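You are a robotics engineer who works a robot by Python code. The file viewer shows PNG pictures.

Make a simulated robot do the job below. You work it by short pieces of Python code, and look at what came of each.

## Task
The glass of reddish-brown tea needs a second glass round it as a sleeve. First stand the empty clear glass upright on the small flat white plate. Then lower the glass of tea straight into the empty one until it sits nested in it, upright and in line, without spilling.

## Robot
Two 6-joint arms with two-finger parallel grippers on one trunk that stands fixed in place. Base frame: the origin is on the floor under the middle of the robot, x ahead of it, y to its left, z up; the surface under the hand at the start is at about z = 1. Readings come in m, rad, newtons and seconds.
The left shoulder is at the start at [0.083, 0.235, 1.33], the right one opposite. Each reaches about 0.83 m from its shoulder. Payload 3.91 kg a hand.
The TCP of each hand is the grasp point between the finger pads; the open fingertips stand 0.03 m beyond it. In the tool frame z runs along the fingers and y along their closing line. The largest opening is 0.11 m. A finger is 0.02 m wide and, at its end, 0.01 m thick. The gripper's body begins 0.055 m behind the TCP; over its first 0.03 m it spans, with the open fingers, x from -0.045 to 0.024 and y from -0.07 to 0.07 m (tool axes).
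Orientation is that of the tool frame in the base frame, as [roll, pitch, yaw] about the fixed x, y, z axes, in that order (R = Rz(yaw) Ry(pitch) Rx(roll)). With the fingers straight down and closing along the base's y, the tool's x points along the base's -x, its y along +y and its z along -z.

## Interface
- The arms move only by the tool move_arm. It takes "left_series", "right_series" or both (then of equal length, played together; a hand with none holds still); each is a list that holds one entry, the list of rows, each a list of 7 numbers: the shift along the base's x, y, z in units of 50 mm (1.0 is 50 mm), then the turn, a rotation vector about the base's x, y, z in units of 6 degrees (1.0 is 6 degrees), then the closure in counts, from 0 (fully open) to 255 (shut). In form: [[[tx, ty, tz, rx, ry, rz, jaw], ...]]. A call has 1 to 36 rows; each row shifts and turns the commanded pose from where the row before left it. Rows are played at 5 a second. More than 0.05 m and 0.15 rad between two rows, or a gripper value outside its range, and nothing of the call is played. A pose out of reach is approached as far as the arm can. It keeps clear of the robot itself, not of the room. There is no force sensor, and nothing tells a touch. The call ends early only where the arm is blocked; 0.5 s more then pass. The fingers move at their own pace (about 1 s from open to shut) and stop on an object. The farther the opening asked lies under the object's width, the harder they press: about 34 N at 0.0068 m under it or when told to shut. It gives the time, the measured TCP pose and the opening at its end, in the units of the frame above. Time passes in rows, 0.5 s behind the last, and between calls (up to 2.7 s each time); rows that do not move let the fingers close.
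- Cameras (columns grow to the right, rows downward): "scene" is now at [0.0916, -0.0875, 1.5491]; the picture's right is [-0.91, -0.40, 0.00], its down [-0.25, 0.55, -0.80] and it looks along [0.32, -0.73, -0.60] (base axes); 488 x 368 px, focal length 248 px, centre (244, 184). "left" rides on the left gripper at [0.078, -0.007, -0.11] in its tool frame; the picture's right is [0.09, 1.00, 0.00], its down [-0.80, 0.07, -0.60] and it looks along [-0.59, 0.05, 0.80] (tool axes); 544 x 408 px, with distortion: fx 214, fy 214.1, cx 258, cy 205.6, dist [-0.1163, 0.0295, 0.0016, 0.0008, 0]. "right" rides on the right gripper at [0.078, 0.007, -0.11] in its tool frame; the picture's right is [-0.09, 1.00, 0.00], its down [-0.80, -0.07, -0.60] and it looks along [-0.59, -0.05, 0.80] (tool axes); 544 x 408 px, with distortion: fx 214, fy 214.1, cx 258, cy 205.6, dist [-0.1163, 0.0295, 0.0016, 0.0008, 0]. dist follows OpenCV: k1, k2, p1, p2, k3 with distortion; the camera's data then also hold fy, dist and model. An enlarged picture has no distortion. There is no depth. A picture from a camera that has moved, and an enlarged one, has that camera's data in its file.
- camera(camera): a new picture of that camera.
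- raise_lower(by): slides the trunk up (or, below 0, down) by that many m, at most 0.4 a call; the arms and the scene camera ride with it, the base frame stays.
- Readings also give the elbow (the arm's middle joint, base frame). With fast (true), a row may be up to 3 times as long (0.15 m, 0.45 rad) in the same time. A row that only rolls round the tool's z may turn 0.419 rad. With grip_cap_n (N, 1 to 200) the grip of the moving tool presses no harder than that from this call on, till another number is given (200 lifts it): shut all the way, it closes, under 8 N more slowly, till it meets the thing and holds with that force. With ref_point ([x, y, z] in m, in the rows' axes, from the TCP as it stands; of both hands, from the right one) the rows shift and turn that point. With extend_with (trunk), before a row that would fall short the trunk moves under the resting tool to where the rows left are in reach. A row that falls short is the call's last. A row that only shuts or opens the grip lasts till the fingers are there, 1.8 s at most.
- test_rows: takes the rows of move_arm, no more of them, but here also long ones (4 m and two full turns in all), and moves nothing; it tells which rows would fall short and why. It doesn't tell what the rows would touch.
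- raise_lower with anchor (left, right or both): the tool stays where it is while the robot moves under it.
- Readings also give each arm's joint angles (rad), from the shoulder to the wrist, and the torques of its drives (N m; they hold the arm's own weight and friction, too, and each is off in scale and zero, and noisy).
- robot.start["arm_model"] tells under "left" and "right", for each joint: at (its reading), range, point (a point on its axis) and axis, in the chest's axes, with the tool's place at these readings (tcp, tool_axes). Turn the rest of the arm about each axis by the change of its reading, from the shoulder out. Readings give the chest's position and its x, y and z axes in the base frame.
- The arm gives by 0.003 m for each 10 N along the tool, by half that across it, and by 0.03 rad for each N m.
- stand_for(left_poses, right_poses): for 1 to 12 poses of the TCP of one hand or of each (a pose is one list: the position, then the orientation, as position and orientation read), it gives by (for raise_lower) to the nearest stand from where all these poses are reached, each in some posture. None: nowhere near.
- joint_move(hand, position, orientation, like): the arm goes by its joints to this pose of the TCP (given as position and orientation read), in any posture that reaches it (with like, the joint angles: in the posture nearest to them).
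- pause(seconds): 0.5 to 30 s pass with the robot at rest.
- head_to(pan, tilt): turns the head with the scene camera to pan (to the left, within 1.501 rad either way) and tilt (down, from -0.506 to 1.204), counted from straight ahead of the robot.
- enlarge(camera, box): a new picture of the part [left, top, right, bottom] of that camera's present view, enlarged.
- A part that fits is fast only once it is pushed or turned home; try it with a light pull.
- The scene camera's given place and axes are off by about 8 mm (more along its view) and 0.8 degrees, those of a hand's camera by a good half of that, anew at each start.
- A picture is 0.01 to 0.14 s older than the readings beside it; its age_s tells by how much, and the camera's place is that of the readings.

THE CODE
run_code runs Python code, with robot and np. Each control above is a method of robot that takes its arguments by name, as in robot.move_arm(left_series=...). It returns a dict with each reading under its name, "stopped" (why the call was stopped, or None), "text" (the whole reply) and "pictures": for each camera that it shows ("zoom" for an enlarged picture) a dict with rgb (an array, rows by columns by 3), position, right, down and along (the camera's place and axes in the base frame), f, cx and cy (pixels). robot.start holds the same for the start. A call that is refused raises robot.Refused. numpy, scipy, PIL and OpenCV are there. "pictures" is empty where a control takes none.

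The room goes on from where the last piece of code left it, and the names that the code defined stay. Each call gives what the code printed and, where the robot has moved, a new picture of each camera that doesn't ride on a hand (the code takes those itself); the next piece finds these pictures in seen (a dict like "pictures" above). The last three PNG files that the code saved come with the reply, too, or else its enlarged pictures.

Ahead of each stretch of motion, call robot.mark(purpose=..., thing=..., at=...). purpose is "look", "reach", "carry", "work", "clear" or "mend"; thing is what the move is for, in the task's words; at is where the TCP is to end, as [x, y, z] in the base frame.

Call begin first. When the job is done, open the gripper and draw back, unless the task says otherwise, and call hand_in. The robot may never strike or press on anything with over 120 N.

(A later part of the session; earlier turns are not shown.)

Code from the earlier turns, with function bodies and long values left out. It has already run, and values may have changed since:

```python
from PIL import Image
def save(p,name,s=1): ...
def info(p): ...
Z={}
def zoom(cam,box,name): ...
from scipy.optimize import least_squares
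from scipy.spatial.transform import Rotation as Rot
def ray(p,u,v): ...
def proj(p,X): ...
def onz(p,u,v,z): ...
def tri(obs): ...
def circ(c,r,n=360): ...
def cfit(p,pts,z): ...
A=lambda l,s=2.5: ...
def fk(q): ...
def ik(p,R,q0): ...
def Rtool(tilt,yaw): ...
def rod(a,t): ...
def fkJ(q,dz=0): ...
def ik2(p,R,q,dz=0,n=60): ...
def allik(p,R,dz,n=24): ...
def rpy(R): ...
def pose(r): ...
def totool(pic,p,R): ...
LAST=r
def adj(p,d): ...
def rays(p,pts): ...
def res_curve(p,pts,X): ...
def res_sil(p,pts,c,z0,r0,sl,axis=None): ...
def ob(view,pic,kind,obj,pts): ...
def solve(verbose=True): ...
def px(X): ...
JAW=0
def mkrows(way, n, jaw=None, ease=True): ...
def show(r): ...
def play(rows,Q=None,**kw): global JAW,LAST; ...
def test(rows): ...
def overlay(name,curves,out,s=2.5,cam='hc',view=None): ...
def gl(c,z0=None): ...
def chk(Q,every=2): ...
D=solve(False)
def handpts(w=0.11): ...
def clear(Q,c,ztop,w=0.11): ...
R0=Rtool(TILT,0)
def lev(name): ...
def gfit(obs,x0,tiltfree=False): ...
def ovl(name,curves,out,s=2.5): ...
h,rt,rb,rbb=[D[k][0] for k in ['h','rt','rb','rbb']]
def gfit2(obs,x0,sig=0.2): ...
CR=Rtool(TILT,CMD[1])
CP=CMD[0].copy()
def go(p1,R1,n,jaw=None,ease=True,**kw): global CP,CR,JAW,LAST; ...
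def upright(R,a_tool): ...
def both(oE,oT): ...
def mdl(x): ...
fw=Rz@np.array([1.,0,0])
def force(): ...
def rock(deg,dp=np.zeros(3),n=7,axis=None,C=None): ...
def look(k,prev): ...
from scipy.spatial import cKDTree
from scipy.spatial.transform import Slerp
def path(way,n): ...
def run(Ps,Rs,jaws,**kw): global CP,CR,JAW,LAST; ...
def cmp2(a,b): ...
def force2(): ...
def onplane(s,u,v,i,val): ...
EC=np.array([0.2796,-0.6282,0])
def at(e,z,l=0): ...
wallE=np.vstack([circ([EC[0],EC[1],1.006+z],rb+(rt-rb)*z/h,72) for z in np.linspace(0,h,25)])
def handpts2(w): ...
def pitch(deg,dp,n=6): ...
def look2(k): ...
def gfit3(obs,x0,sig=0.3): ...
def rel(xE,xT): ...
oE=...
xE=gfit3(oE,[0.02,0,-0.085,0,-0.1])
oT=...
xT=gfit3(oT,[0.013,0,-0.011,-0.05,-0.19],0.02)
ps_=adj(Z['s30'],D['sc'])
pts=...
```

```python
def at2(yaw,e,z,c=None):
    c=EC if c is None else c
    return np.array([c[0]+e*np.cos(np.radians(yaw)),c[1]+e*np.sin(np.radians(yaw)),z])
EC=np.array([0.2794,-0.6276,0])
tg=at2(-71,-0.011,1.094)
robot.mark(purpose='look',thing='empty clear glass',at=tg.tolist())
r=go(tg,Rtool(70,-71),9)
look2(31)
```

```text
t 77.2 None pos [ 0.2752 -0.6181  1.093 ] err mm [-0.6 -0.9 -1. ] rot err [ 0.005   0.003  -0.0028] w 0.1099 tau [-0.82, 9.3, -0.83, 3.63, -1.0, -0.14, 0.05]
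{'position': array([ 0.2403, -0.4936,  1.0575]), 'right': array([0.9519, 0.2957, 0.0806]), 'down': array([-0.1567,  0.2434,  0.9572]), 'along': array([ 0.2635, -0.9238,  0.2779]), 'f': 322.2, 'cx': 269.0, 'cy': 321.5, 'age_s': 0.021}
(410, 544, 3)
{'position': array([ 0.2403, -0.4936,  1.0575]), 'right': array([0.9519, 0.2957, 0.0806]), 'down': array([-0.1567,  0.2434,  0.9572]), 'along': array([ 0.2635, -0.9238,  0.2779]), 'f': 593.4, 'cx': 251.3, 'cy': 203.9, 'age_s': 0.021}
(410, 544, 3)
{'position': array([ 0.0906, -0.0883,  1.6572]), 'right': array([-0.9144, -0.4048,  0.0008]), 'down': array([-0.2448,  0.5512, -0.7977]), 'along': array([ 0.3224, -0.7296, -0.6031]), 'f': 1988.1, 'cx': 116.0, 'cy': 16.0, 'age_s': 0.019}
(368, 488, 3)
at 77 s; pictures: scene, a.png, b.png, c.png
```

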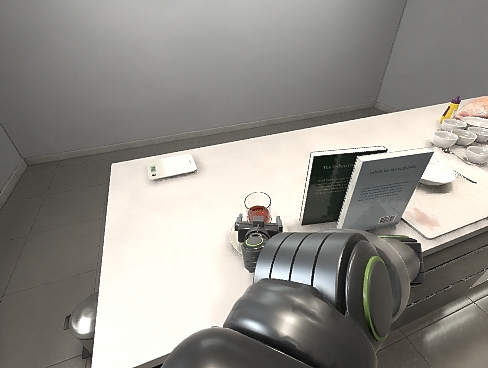

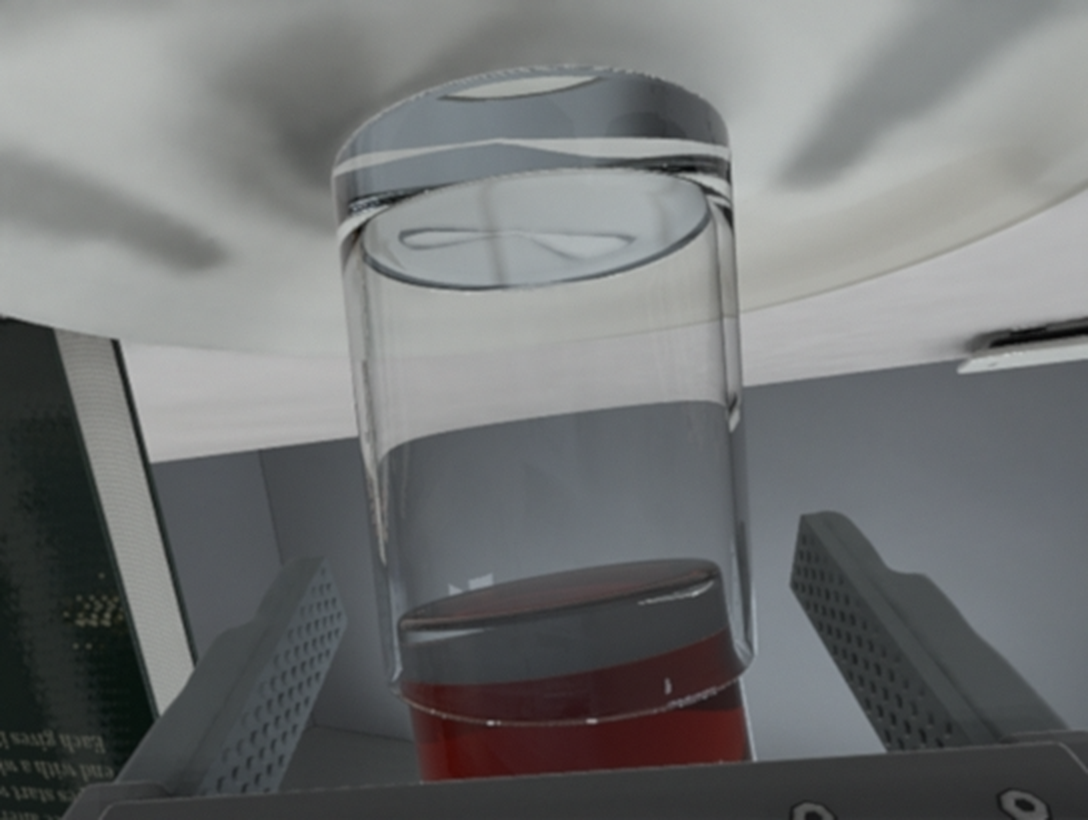

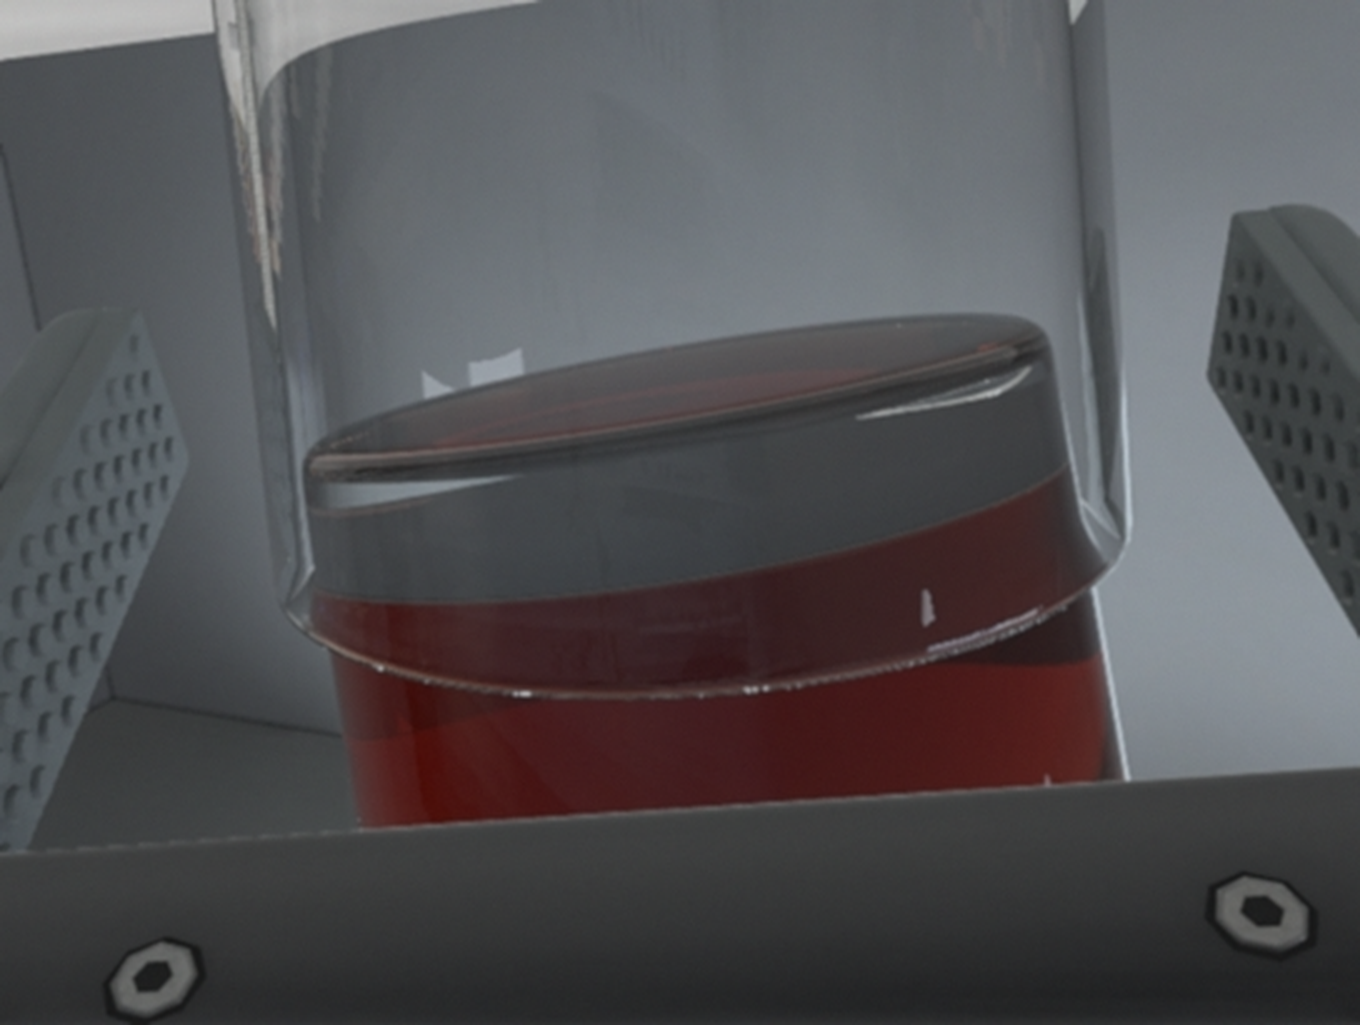

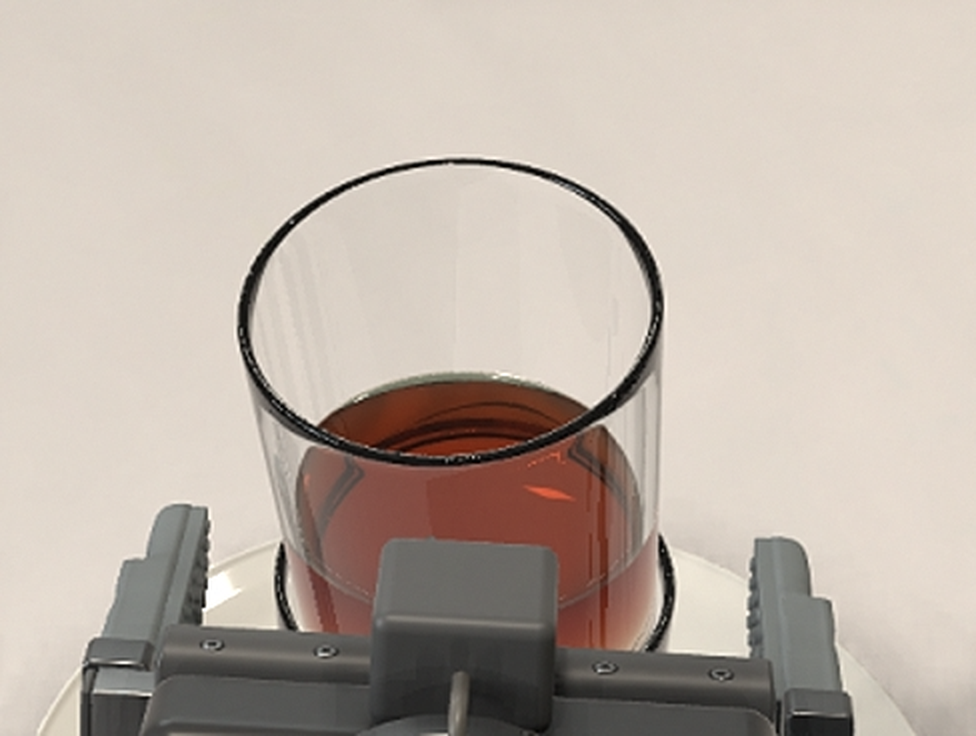

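```python
r=go(CP,CR,1,jaw=255); w71=r['right_grip_width']
zoom('right',[170,150,360,262],'r32_top')
r=go(CP,CR,1,jaw=0)
Image.fromarray(np.hstack([Z['r31_top']['rgb'],Z['r32_top']['rgb']])).resize((544*3,615),Image.LANCZOS).save('cmp.png')
print(w71)
```

```text
t 78.6 None pos [ 0.2745 -0.6182  1.0936] err mm [-1.3 -1.  -0.4] rot err [-0.0004  0.0033 -0.0004] w 0.0784 tau [-0.98, 10.22, -0.89, 3.78, -1.11, -0.3, -0.02]
{'position': array([ 0.2399, -0.4933,  1.0571]), 'right': array([0.9523, 0.2948, 0.0788]), 'down': array([-0.1562,  0.2487,  0.9559]), 'along': array([ 0.2622, -0.9226,  0.2829]), 'f': 593.4, 'cx': 251.3, 'cy': 203.9, 'age_s': 0.024}
(410, 544, 3)
t 79.6 None pos [ 0.2762 -0.6173  1.0937] err mm [ 0.4 -0.1 -0.3] rot err [-0.0004  0.0033 -0.0004] w 0.11 tau [-1.21, 9.99, -0.91, 3.86, -0.92, -0.19, 0.05]
0.0784
at 80 s; pictures: scene, r32_top.png, cmp.png
```

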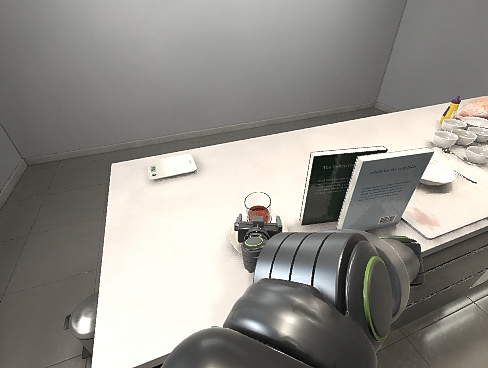

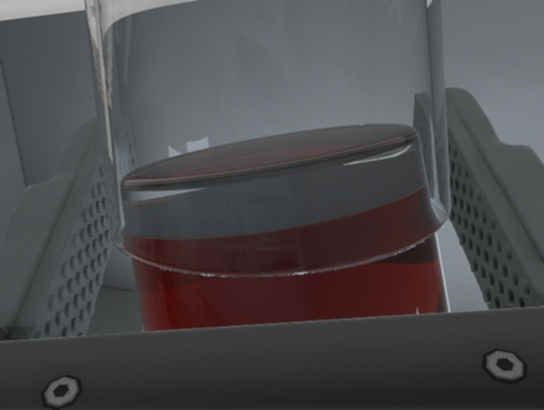

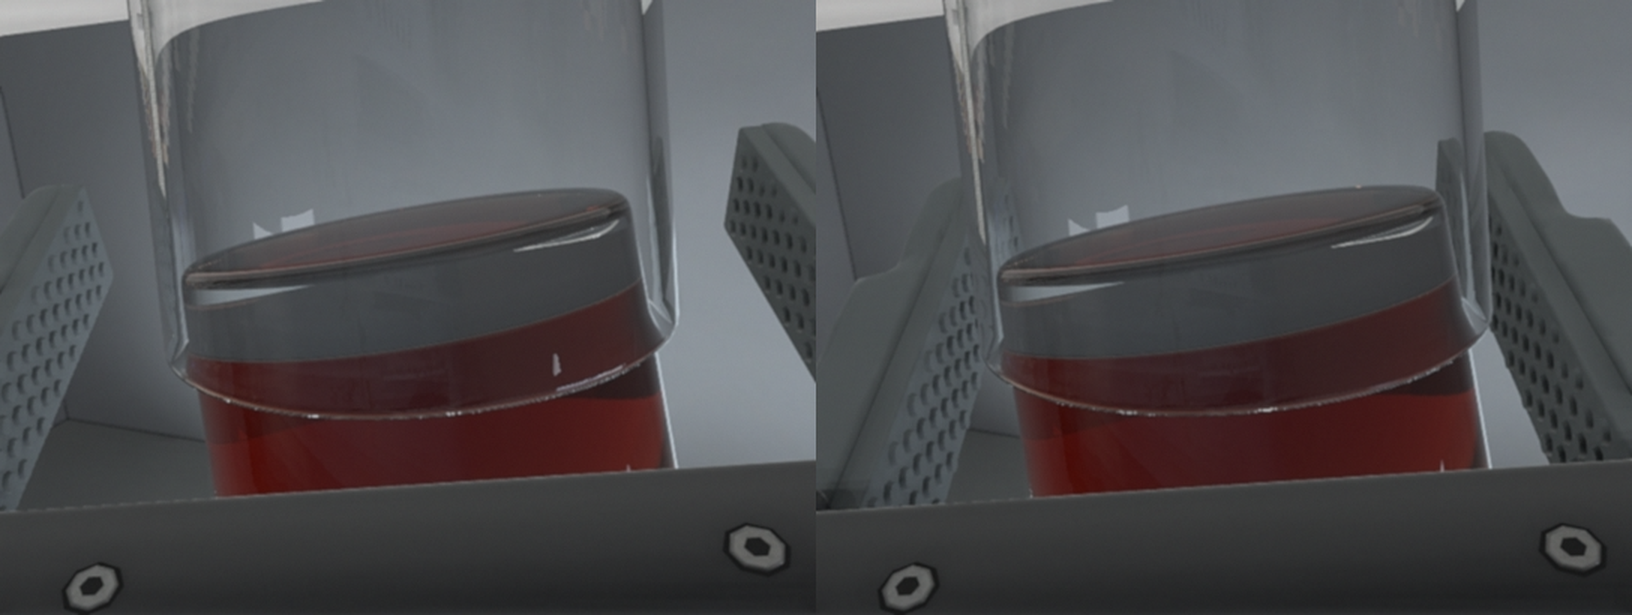

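```python
oE=[('r31_all','sil',A([(332,190),(349,355),(366,530),(731,160),(741,330),(745,385)],2)),
    ('r31_top','sil',A([(211,10),(277,590),(1104,10),(1124,370),(1133,520)])),
    ('r31_all','base',A([(365,122),(420,92),(500,70),(560,65),(630,70),(690,93)],2)),
    ('r31_top','rim',A([(290,620),(330,650),(400,678),(520,697),(750,694),(950,655),(1070,607),(1120,563)]))]
oT=[('r31_top','sil',A([(331,660),(344,735),(360,820),(1093,600),(1112,690),(1130,775)])),
    ('r31_top','farbase',A([(420,402),(520,373),(680,339),(850,317),(960,313)]))]
xE=gfit3(oE,[0.009,0,-0.087,0,0]); xT=gfit3(oT,[0.012,0,-0.011,-0.05,-0.125],0.01)
sv=LAST; LAST={'right_position':[0.2757,-0.6177,1.0935],'right_orientation':rpy(Rot.from_rotvec([0.001,0.003,-0.001]).as_matrix()@Rtool(70,-71))}
rel(xE,xT); p,R=pose(LAST); L2W=R@R0.T; LAST=sv
AxT=L2W@Rot.from_rotvec([xT[3],xT[4],0]).as_matrix(); bT=p+L2W@xT[:3]
# check with the scene camera
overlay('s31',[circ([0,0,h],rt,90)@AxT.T+bT,circ(p+L2W@xE[:3]+[0,0,h],rt,90)],'o1.png',s=2,cam='sc')
```

```text
base [ 10.7   0.6 -86.9] tilt deg [-0.11 -0.03] sd [0.31 0.2  0.09] [0.17 0.34] rms 0.72
base [ 13.2  -0.6 -10.7] tilt deg [-4.27 -6.9 ] sd [0.57 0.26 0.3 ] [0.39 0.55] rms 1.12
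E base [ 0.2795 -0.6275  1.0065] top [ 0.2799 -0.6275  1.0981] axis [0.0047 0.0001 1.    ]
T base [ 0.2794 -0.6304  1.0827] top [ 0.2825 -0.6179  1.1734] axis [0.0342 0.1367 0.99  ]
tea in sleeve: offset mm [ 2.6 -1.4] depth 15.4 lean deg (fwd,left) [-6.9  4.1]
at 80 s; pictures: o1.png
```

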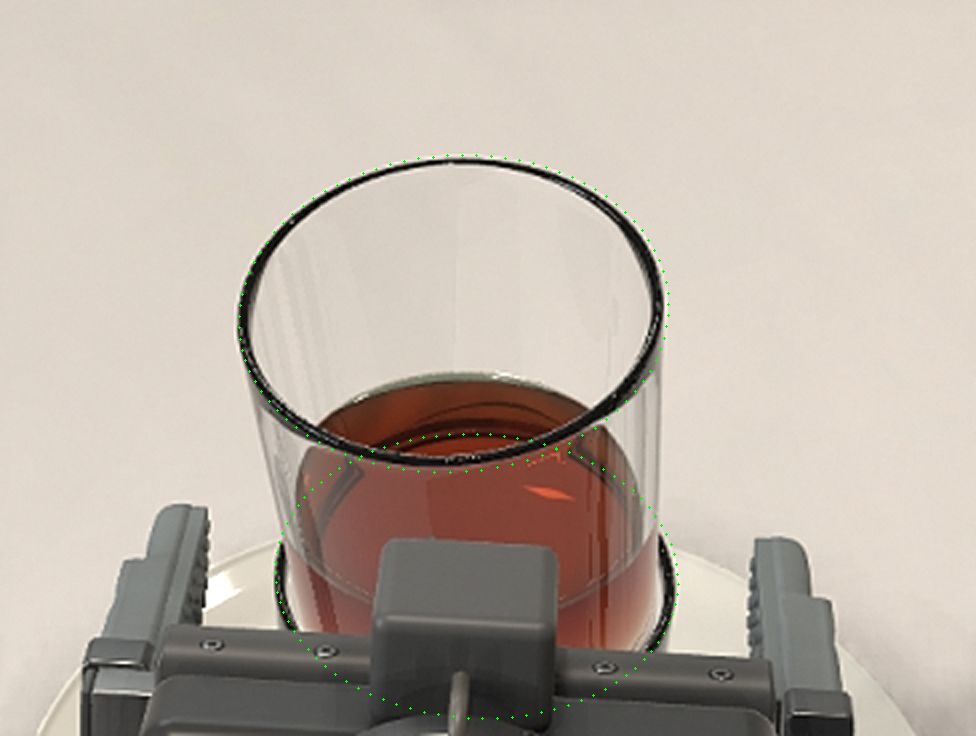

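```python
def toaxis(a):
    a=a/np.linalg.norm(a); ax=np.cross([0,0,1],a); return Rot.from_rotvec(ax/np.linalg.norm(ax)*np.arccos(a[2])).as_matrix()
QT=toaxis(AxT[:,2]); f71=Rot.from_euler('z',-71,degrees=True).apply([1,0,0])
Rg=QT@Rtool(70,-71); pg=bT+QT@(-0.0075*f71+[0,0,0.0705]); print(pg)
wall=np.vstack([circ([0,0,z],rb+(rt-rb)*z/h,72)@AxT.T+bT for z in np.linspace(0.02,h,25)])
tree=cKDTree(np.vstack([wall,wallE]))
Rm=Slerp([0,1],Rot.from_matrix([CR,Rg]))(0.5).as_matrix()
Ps,Rs=path([((CP+pg)/2-0.004*f71,Rm),(pg,Rg)],8)
print([round(tree.query(handpts2(0.11)@b.T+a)[0].min(),4) for a,b in zip(Ps,Rs)], ik2(pg,Rg,np.array(LAST['right_joint angles']),0.109))
robot.mark(purpose='mend',thing='glass of reddish-brown tea',at=pg.tolist())
r=run(Ps,Rs,[0]*8)
look(33,21)
```

```text
[ 0.2793 -0.6137  1.1516]
[np.float64(0.0064), np.float64(0.0069), np.float64(0.0085), np.float64(0.0115), np.float64(0.0152), np.float64(0.0149), np.float64(0.0161), np.float64(0.0159), np.float64(0.0159)] (array([-0.538 ,  0.9239,  0.    ,  2.1132, -0.5371, -1.5217,  1.6534]), np.float64(1.4066325205785671e-08))
t 81.5 None pos [ 0.2809 -0.6147  1.1523] err mm [ 1.6 -1.   0.7] rot err [ 0.004  -0.      0.0012] w 0.11 tau [-0.78, 9.63, -0.87, 3.56, -0.94, -0.29, 0.04]
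{'position': array([ 0.2418, -0.4963,  1.0999]), 'right': array([0.9534, 0.3016, 0.0103]), 'down': array([-0.1276,  0.372 ,  0.9194]), 'along': array([ 0.2734, -0.8779,  0.393 ]), 'f': 397.8, 'cx': 279.0, 'cy': 419.9, 'age_s': 0.031}
(410, 544, 3)
{'position': array([ 0.2418, -0.4963,  1.0999]), 'right': array([0.9534, 0.3016, 0.0103]), 'down': array([-0.1276,  0.372 ,  0.9194]), 'along': array([ 0.2734, -0.8779,  0.393 ]), 'f': 593.4, 'cx': 251.3, 'cy': 203.9, 'age_s': 0.031}
(410, 544, 3)
at 82 s; pictures: scene, cmp.png, a.png, b.png
```

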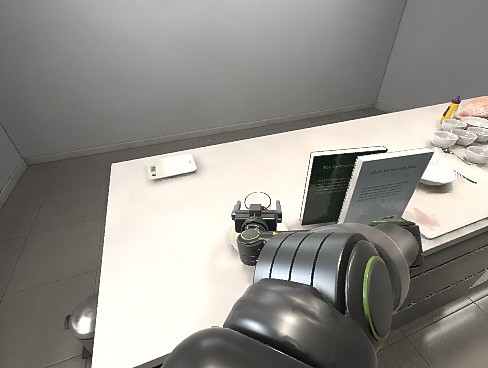

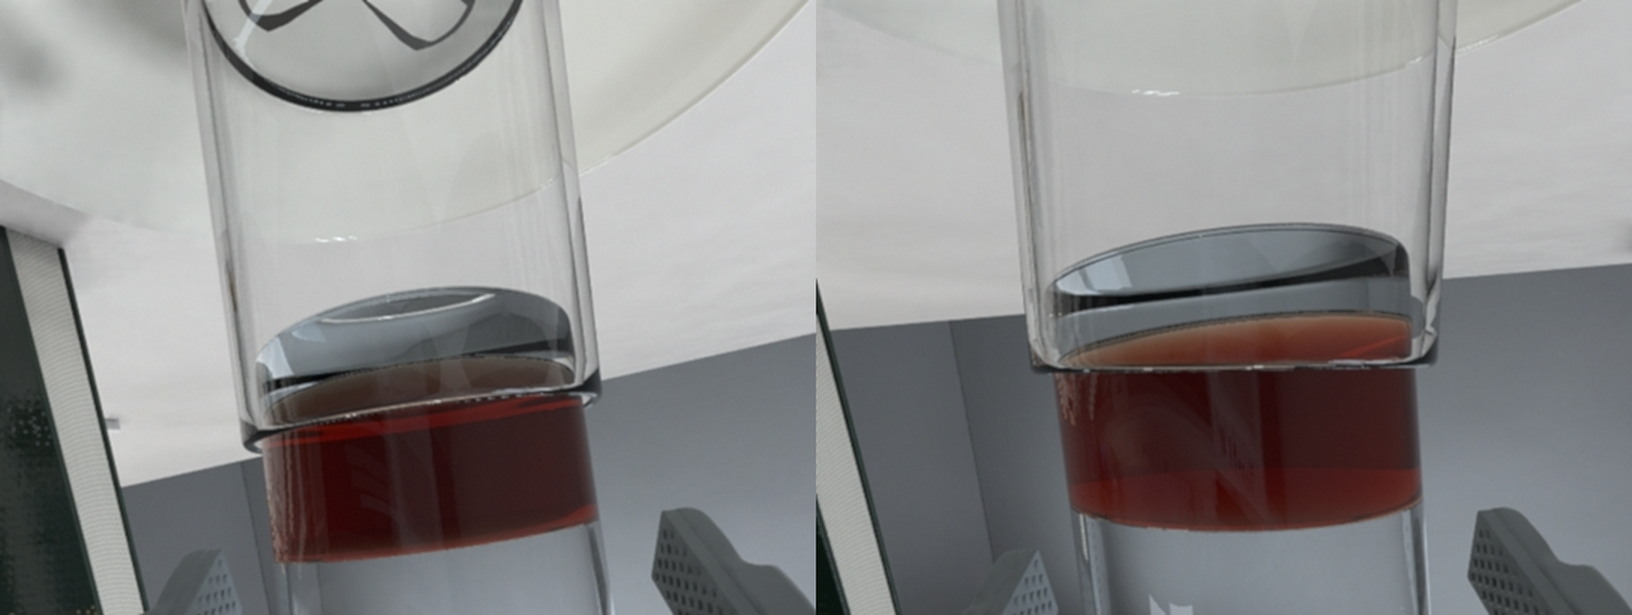

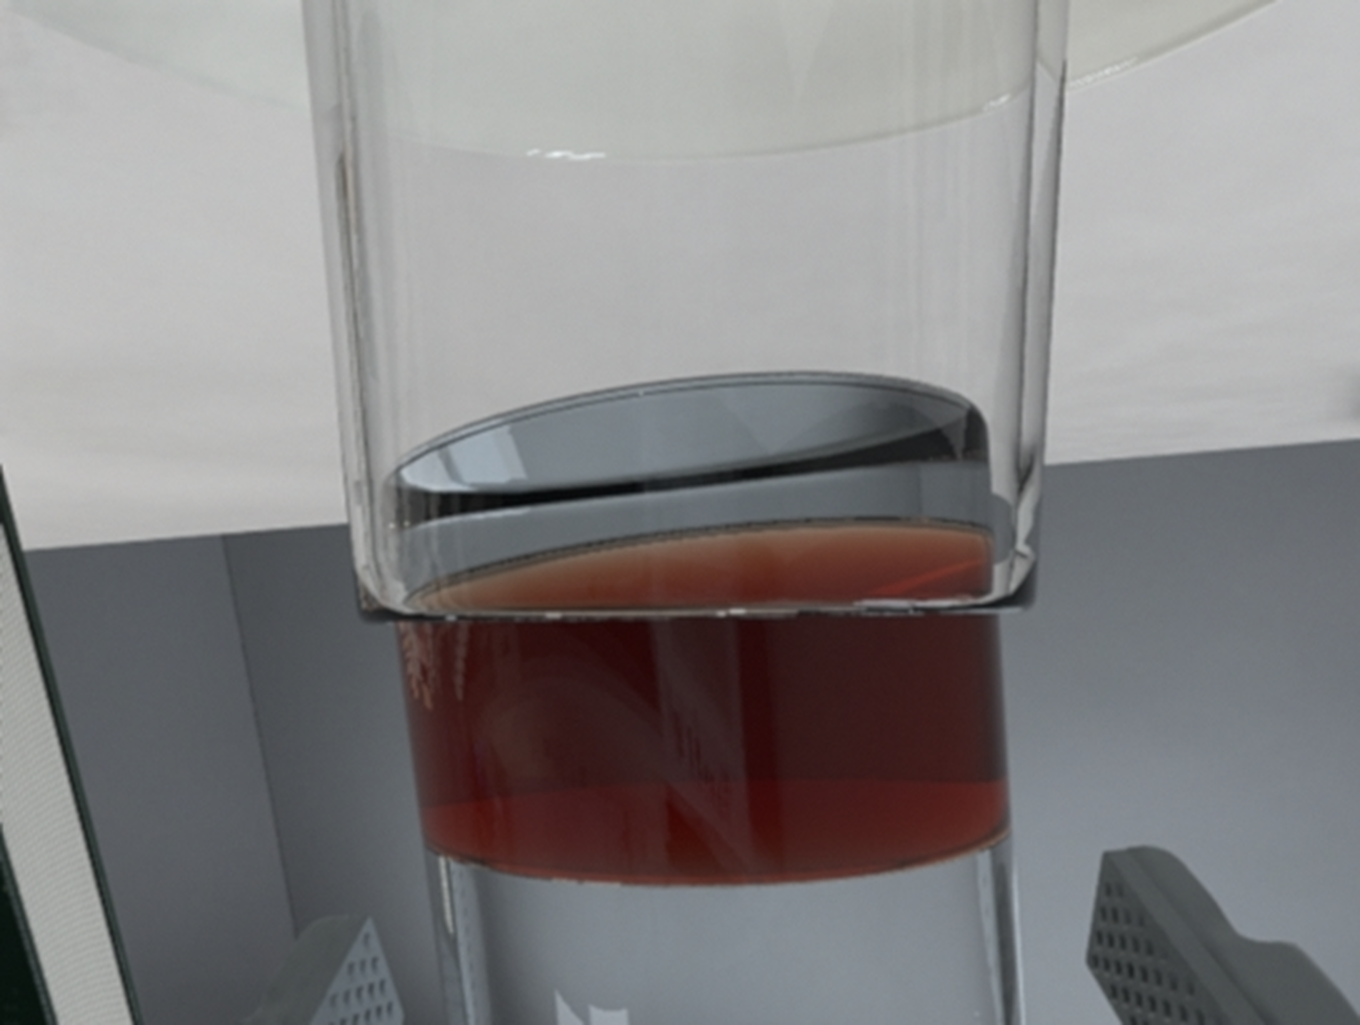

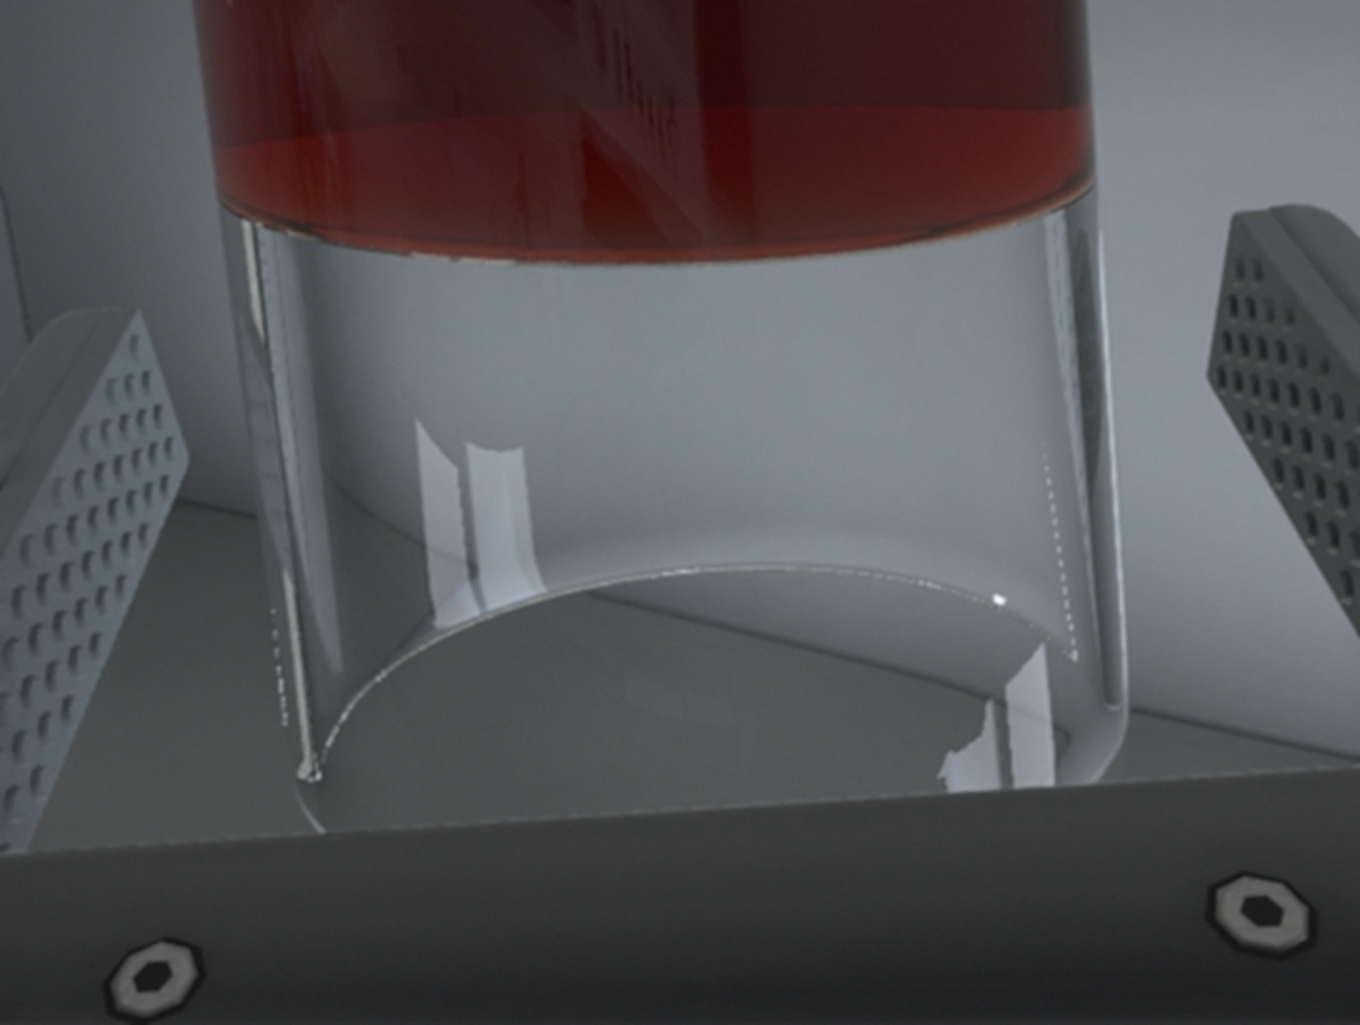

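```python
print(CP,rpy(CR),JAW)
print(LAST['text'])
print(bT,AxT)
```

```text
[ 0.2793 -0.6137  1.1516] [-2.816144665205086, 1.3281875350738712, 2.214386241901276] 0
time_s: 81.5
left_position: [0.3107, 0.3197, 1.4307]
left_orientation: [3.139, -0.003, 3.141]
left_grip_width: 0.1101
left_joint angles: [0.173, 2.55, 0.0, 2.304, 2.492, -1.134, 0.466]
left_joint torques: [3.68, 6.71, 0.15, -5.89, 0.1, -0.06, -0.09]
left_elbow: [0.0631, 0.4296, 1.7277]
right_position: [0.2809, -0.6147, 1.1523]
right_orientation: [-2.826, 1.325, 2.206]
right_grip_width: 0.11
right_joint angles: [-0.546, 0.937, 0.0, 2.121, -0.529, -1.525, 1.667]
right_joint torques: [-0.78, 9.63, -0.87, 3.56, -0.94, -0.29, 0.04]
right_elbow: [-0.0499, -0.5111, 1.2609]
right joints allow a turn about the tool's z of: [1.222, -4.538]
trunk travel left (down, up): [-0.935, 0.005]
chest position: [0.0035, 0.0009, 1.4375]
chest axes: [[1.0, 0.0, -0.0014], [0.0, 1.0, 0.0007], [0.0014, -0.0007, 1.0]]
head pan, tilt: [-1.154, 0.646]
[ 0.2794 -0.6304  1.0827] [[ 0.3269  0.9445  0.0342]
 [-0.9377  0.3196  0.1367]
 [ 0.1182 -0.0767  0.99  ]]
at 82 s; pictures: none, as the robot has not moved
```

```python
robot.mark(purpose='mend',thing='glass of tea',at=[0.2793,-0.6137,1.1516])
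r=robot.move_arm(right_series=[[[0,0,0,0,0,0,255]]]); LAST=r; JAW=255
print(r['text'])
look(34,33)
```

```text
time_s: 82.9
left_position: [0.3107, 0.3198, 1.4307]
left_orientation: [3.139, -0.003, 3.141]
left_grip_width: 0.1101
left_joint angles: [0.175, 2.548, 0.0, 2.304, 2.492, -1.134, 0.466]
left_joint torques: [3.62, 6.87, 0.18, -5.94, 0.09, -0.04, -0.09]
left_elbow: [0.0623, 0.4277, 1.7274]
right_position: [0.2804, -0.615, 1.1521]
right_orientation: [-2.812, 1.33, 2.218]
right_grip_width: 0.0772
right_joint angles: [-0.548, 0.935, 0.0, 2.119, -0.534, -1.524, 1.667]
right_joint torques: [-0.68, 10.18, -0.85, 3.5, -1.12, -0.41, 0.01]
right_elbow: [-0.0499, -0.5111, 1.2609]
right joints allow a turn about the tool's z of: [1.222, -4.538]
trunk travel left (down, up): [-0.935, 0.005]
chest position: [0.0037, 0.001, 1.4375]
chest axes: [[1.0, 0.0001, -0.0015], [-0.0001, 1.0, 0.0007], [0.0015, -0.0007, 1.0]]
head pan, tilt: [-1.154, 0.646]
{'position': array([ 0.2419, -0.4948,  1.0999]), 'right': array([0.9531, 0.3025, 0.0077]), 'down': array([-0.1266,  0.3754,  0.9182]), 'along': array([ 0.2748, -0.8761,  0.396 ]), 'f': 397.8, 'cx': 279.0, 'cy': 419.9, 'age_s': 0.035}
(410, 544, 3)
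{'position': array([ 0.2419, -0.4948,  1.0999]), 'right': array([0.9531, 0.3025, 0.0077]), 'down': array([-0.1266,  0.3754,  0.9182]), 'along': array([ 0.2748, -0.8761,  0.396 ]), 'f': 593.4, 'cx': 251.3, 'cy': 203.9, 'age_s': 0.035}
(410, 544, 3)
at 83 s; pictures: scene, cmp.png, a.png, b.png
```

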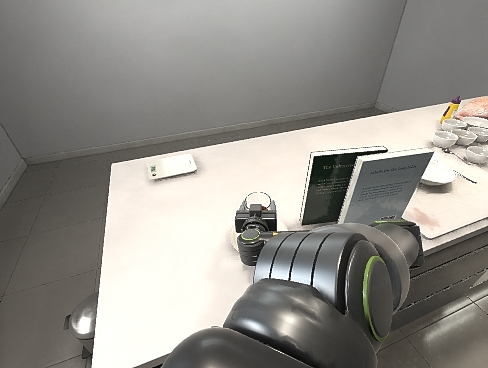

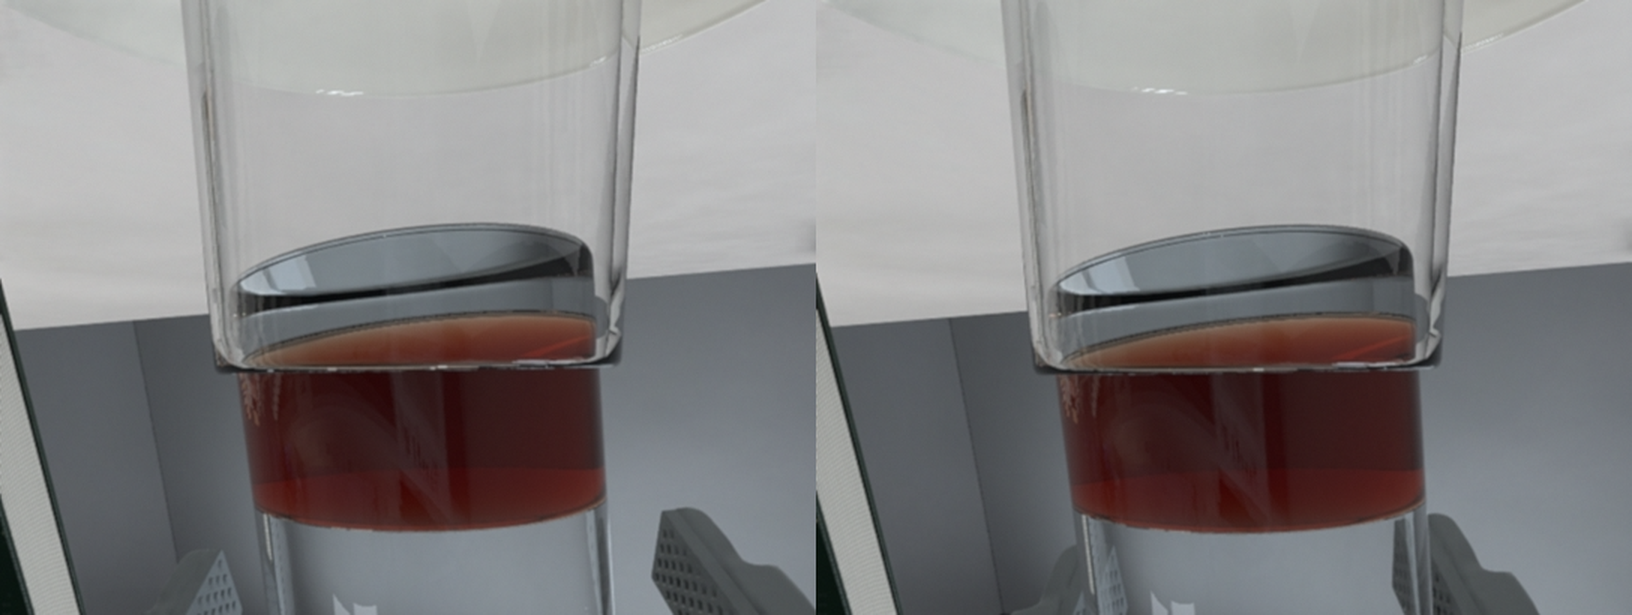

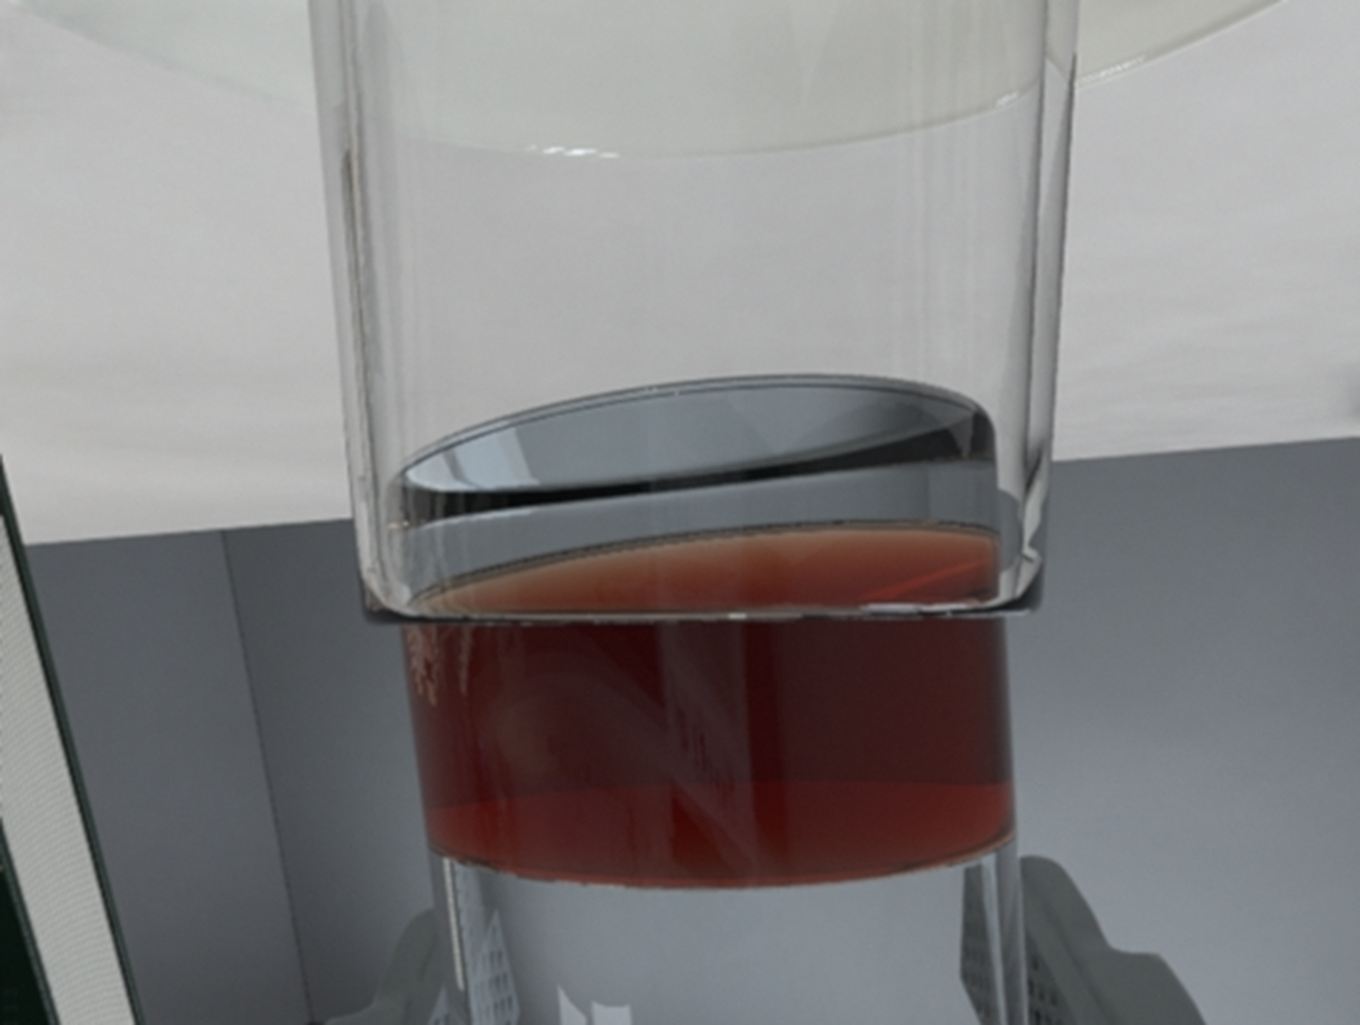

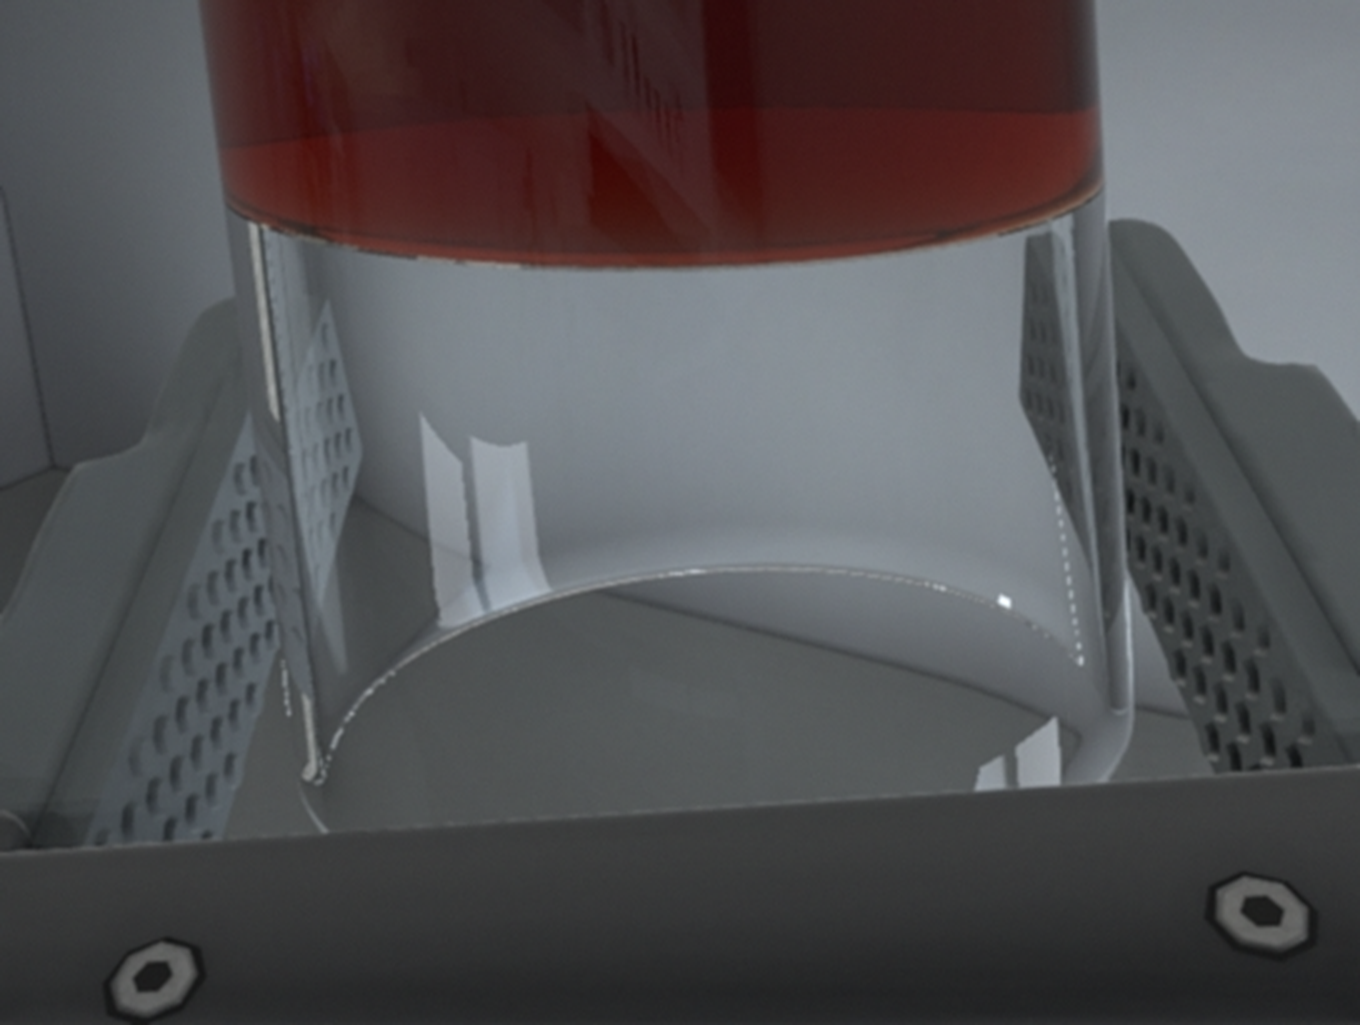

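```python
print(h,rt,rb,rbb,D)
zoom('right',[180,0,340,120],'r34_E'); save(Z['r34_E'],'a.png',2.5)
zoom('right',[195,85,330,186],'r34_m'); save(Z['r34_m'],'b.png',2.5)
```

```text
0.09158811919378895 0.03990697288575277 0.03504274652889289 0.034163562437174694 {'hc': array([-0.0041, -0.0036,  0.0027, -0.0027, -0.0085,  0.0055]), 'sc': array([ 0.0068,  0.    ,  0.0006,  0.006 , -0.0122,  0.0053]), 'zt': array([0.9991]), 'h': array([0.0916]), 'rt': array([0.0399]), 'rb': array([0.035]), 'rbb': array([0.0342]), 'E': array([ 0.6589, -0.5091]), 'T': array([ 0.5578, -0.7062]), 'P': array([ 0.2769, -0.6286,  1.0198,  0.0995]), 'fin': array([-0.0003,  0.0002,  0.    ]), 'vr0': array([ 0.0001, -0.0004,  0.0004, -0.0007,  0.0004,  0.0006]), 'vr2': array([-0.0003,  0.0003, -0.0002,  0.0017, -0.0009, -0.0015]), 'vs0': array([ 0.0003,  0.0002, -0.0005,  0.0001,  0.0001,  0.0005]), 'vs2': array([-0.0001, -0.    ,  0.0001,  0.0001, -0.0002,  0.0004]), 'vr1': array([-0.    ,  0.0001, -0.0004,  0.0008,  0.0001,  0.0003]), 'vs1': array([-0.    , -0.0001,  0.0002,  0.0002, -0.0001, -0.0014]), 'vs3': array([-0.0001, -0.    ,  0.    ,  0.    , -0.0003,  0.0001]), 'vr3': array([ 0.0003, -0.0006, -0.    , -0.0005,  0.0004, -0.    ]), 'E2': array([ 0.6529, -0.5129]), 'vs5': array([-0.0001, -0.0001,  0.0001, -0.0003,  0.0003,  0.0005]), 'vr5': array([ 0.0004,  0.0004,  0.0003, -0.0014,  0.0001,  0.0011])}
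{'position': array([ 0.2419, -0.4948,  1.0999]), 'right': array([0.9531, 0.3025, 0.0077]), 'down': array([-0.1266,  0.3754,  0.9182]), 'along': array([ 0.2748, -0.8761,  0.396 ]), 'f': 612.1, 'cx': 266.5, 'cy': 659.3, 'age_s': 0.035}
(410, 544, 3)
{'position': array([ 0.2419, -0.4948,  1.0999]), 'right': array([0.9531, 0.3025, 0.0077]), 'down': array([-0.1266,  0.3754,  0.9182]), 'along': array([ 0.2748, -0.8761,  0.396 ]), 'f': 815.9, 'cx': 254.0, 'cy': 484.4, 'age_s': 0.035}
(410, 544, 3)
at 83 s; pictures: a.png, r34_m.png, b.png
```

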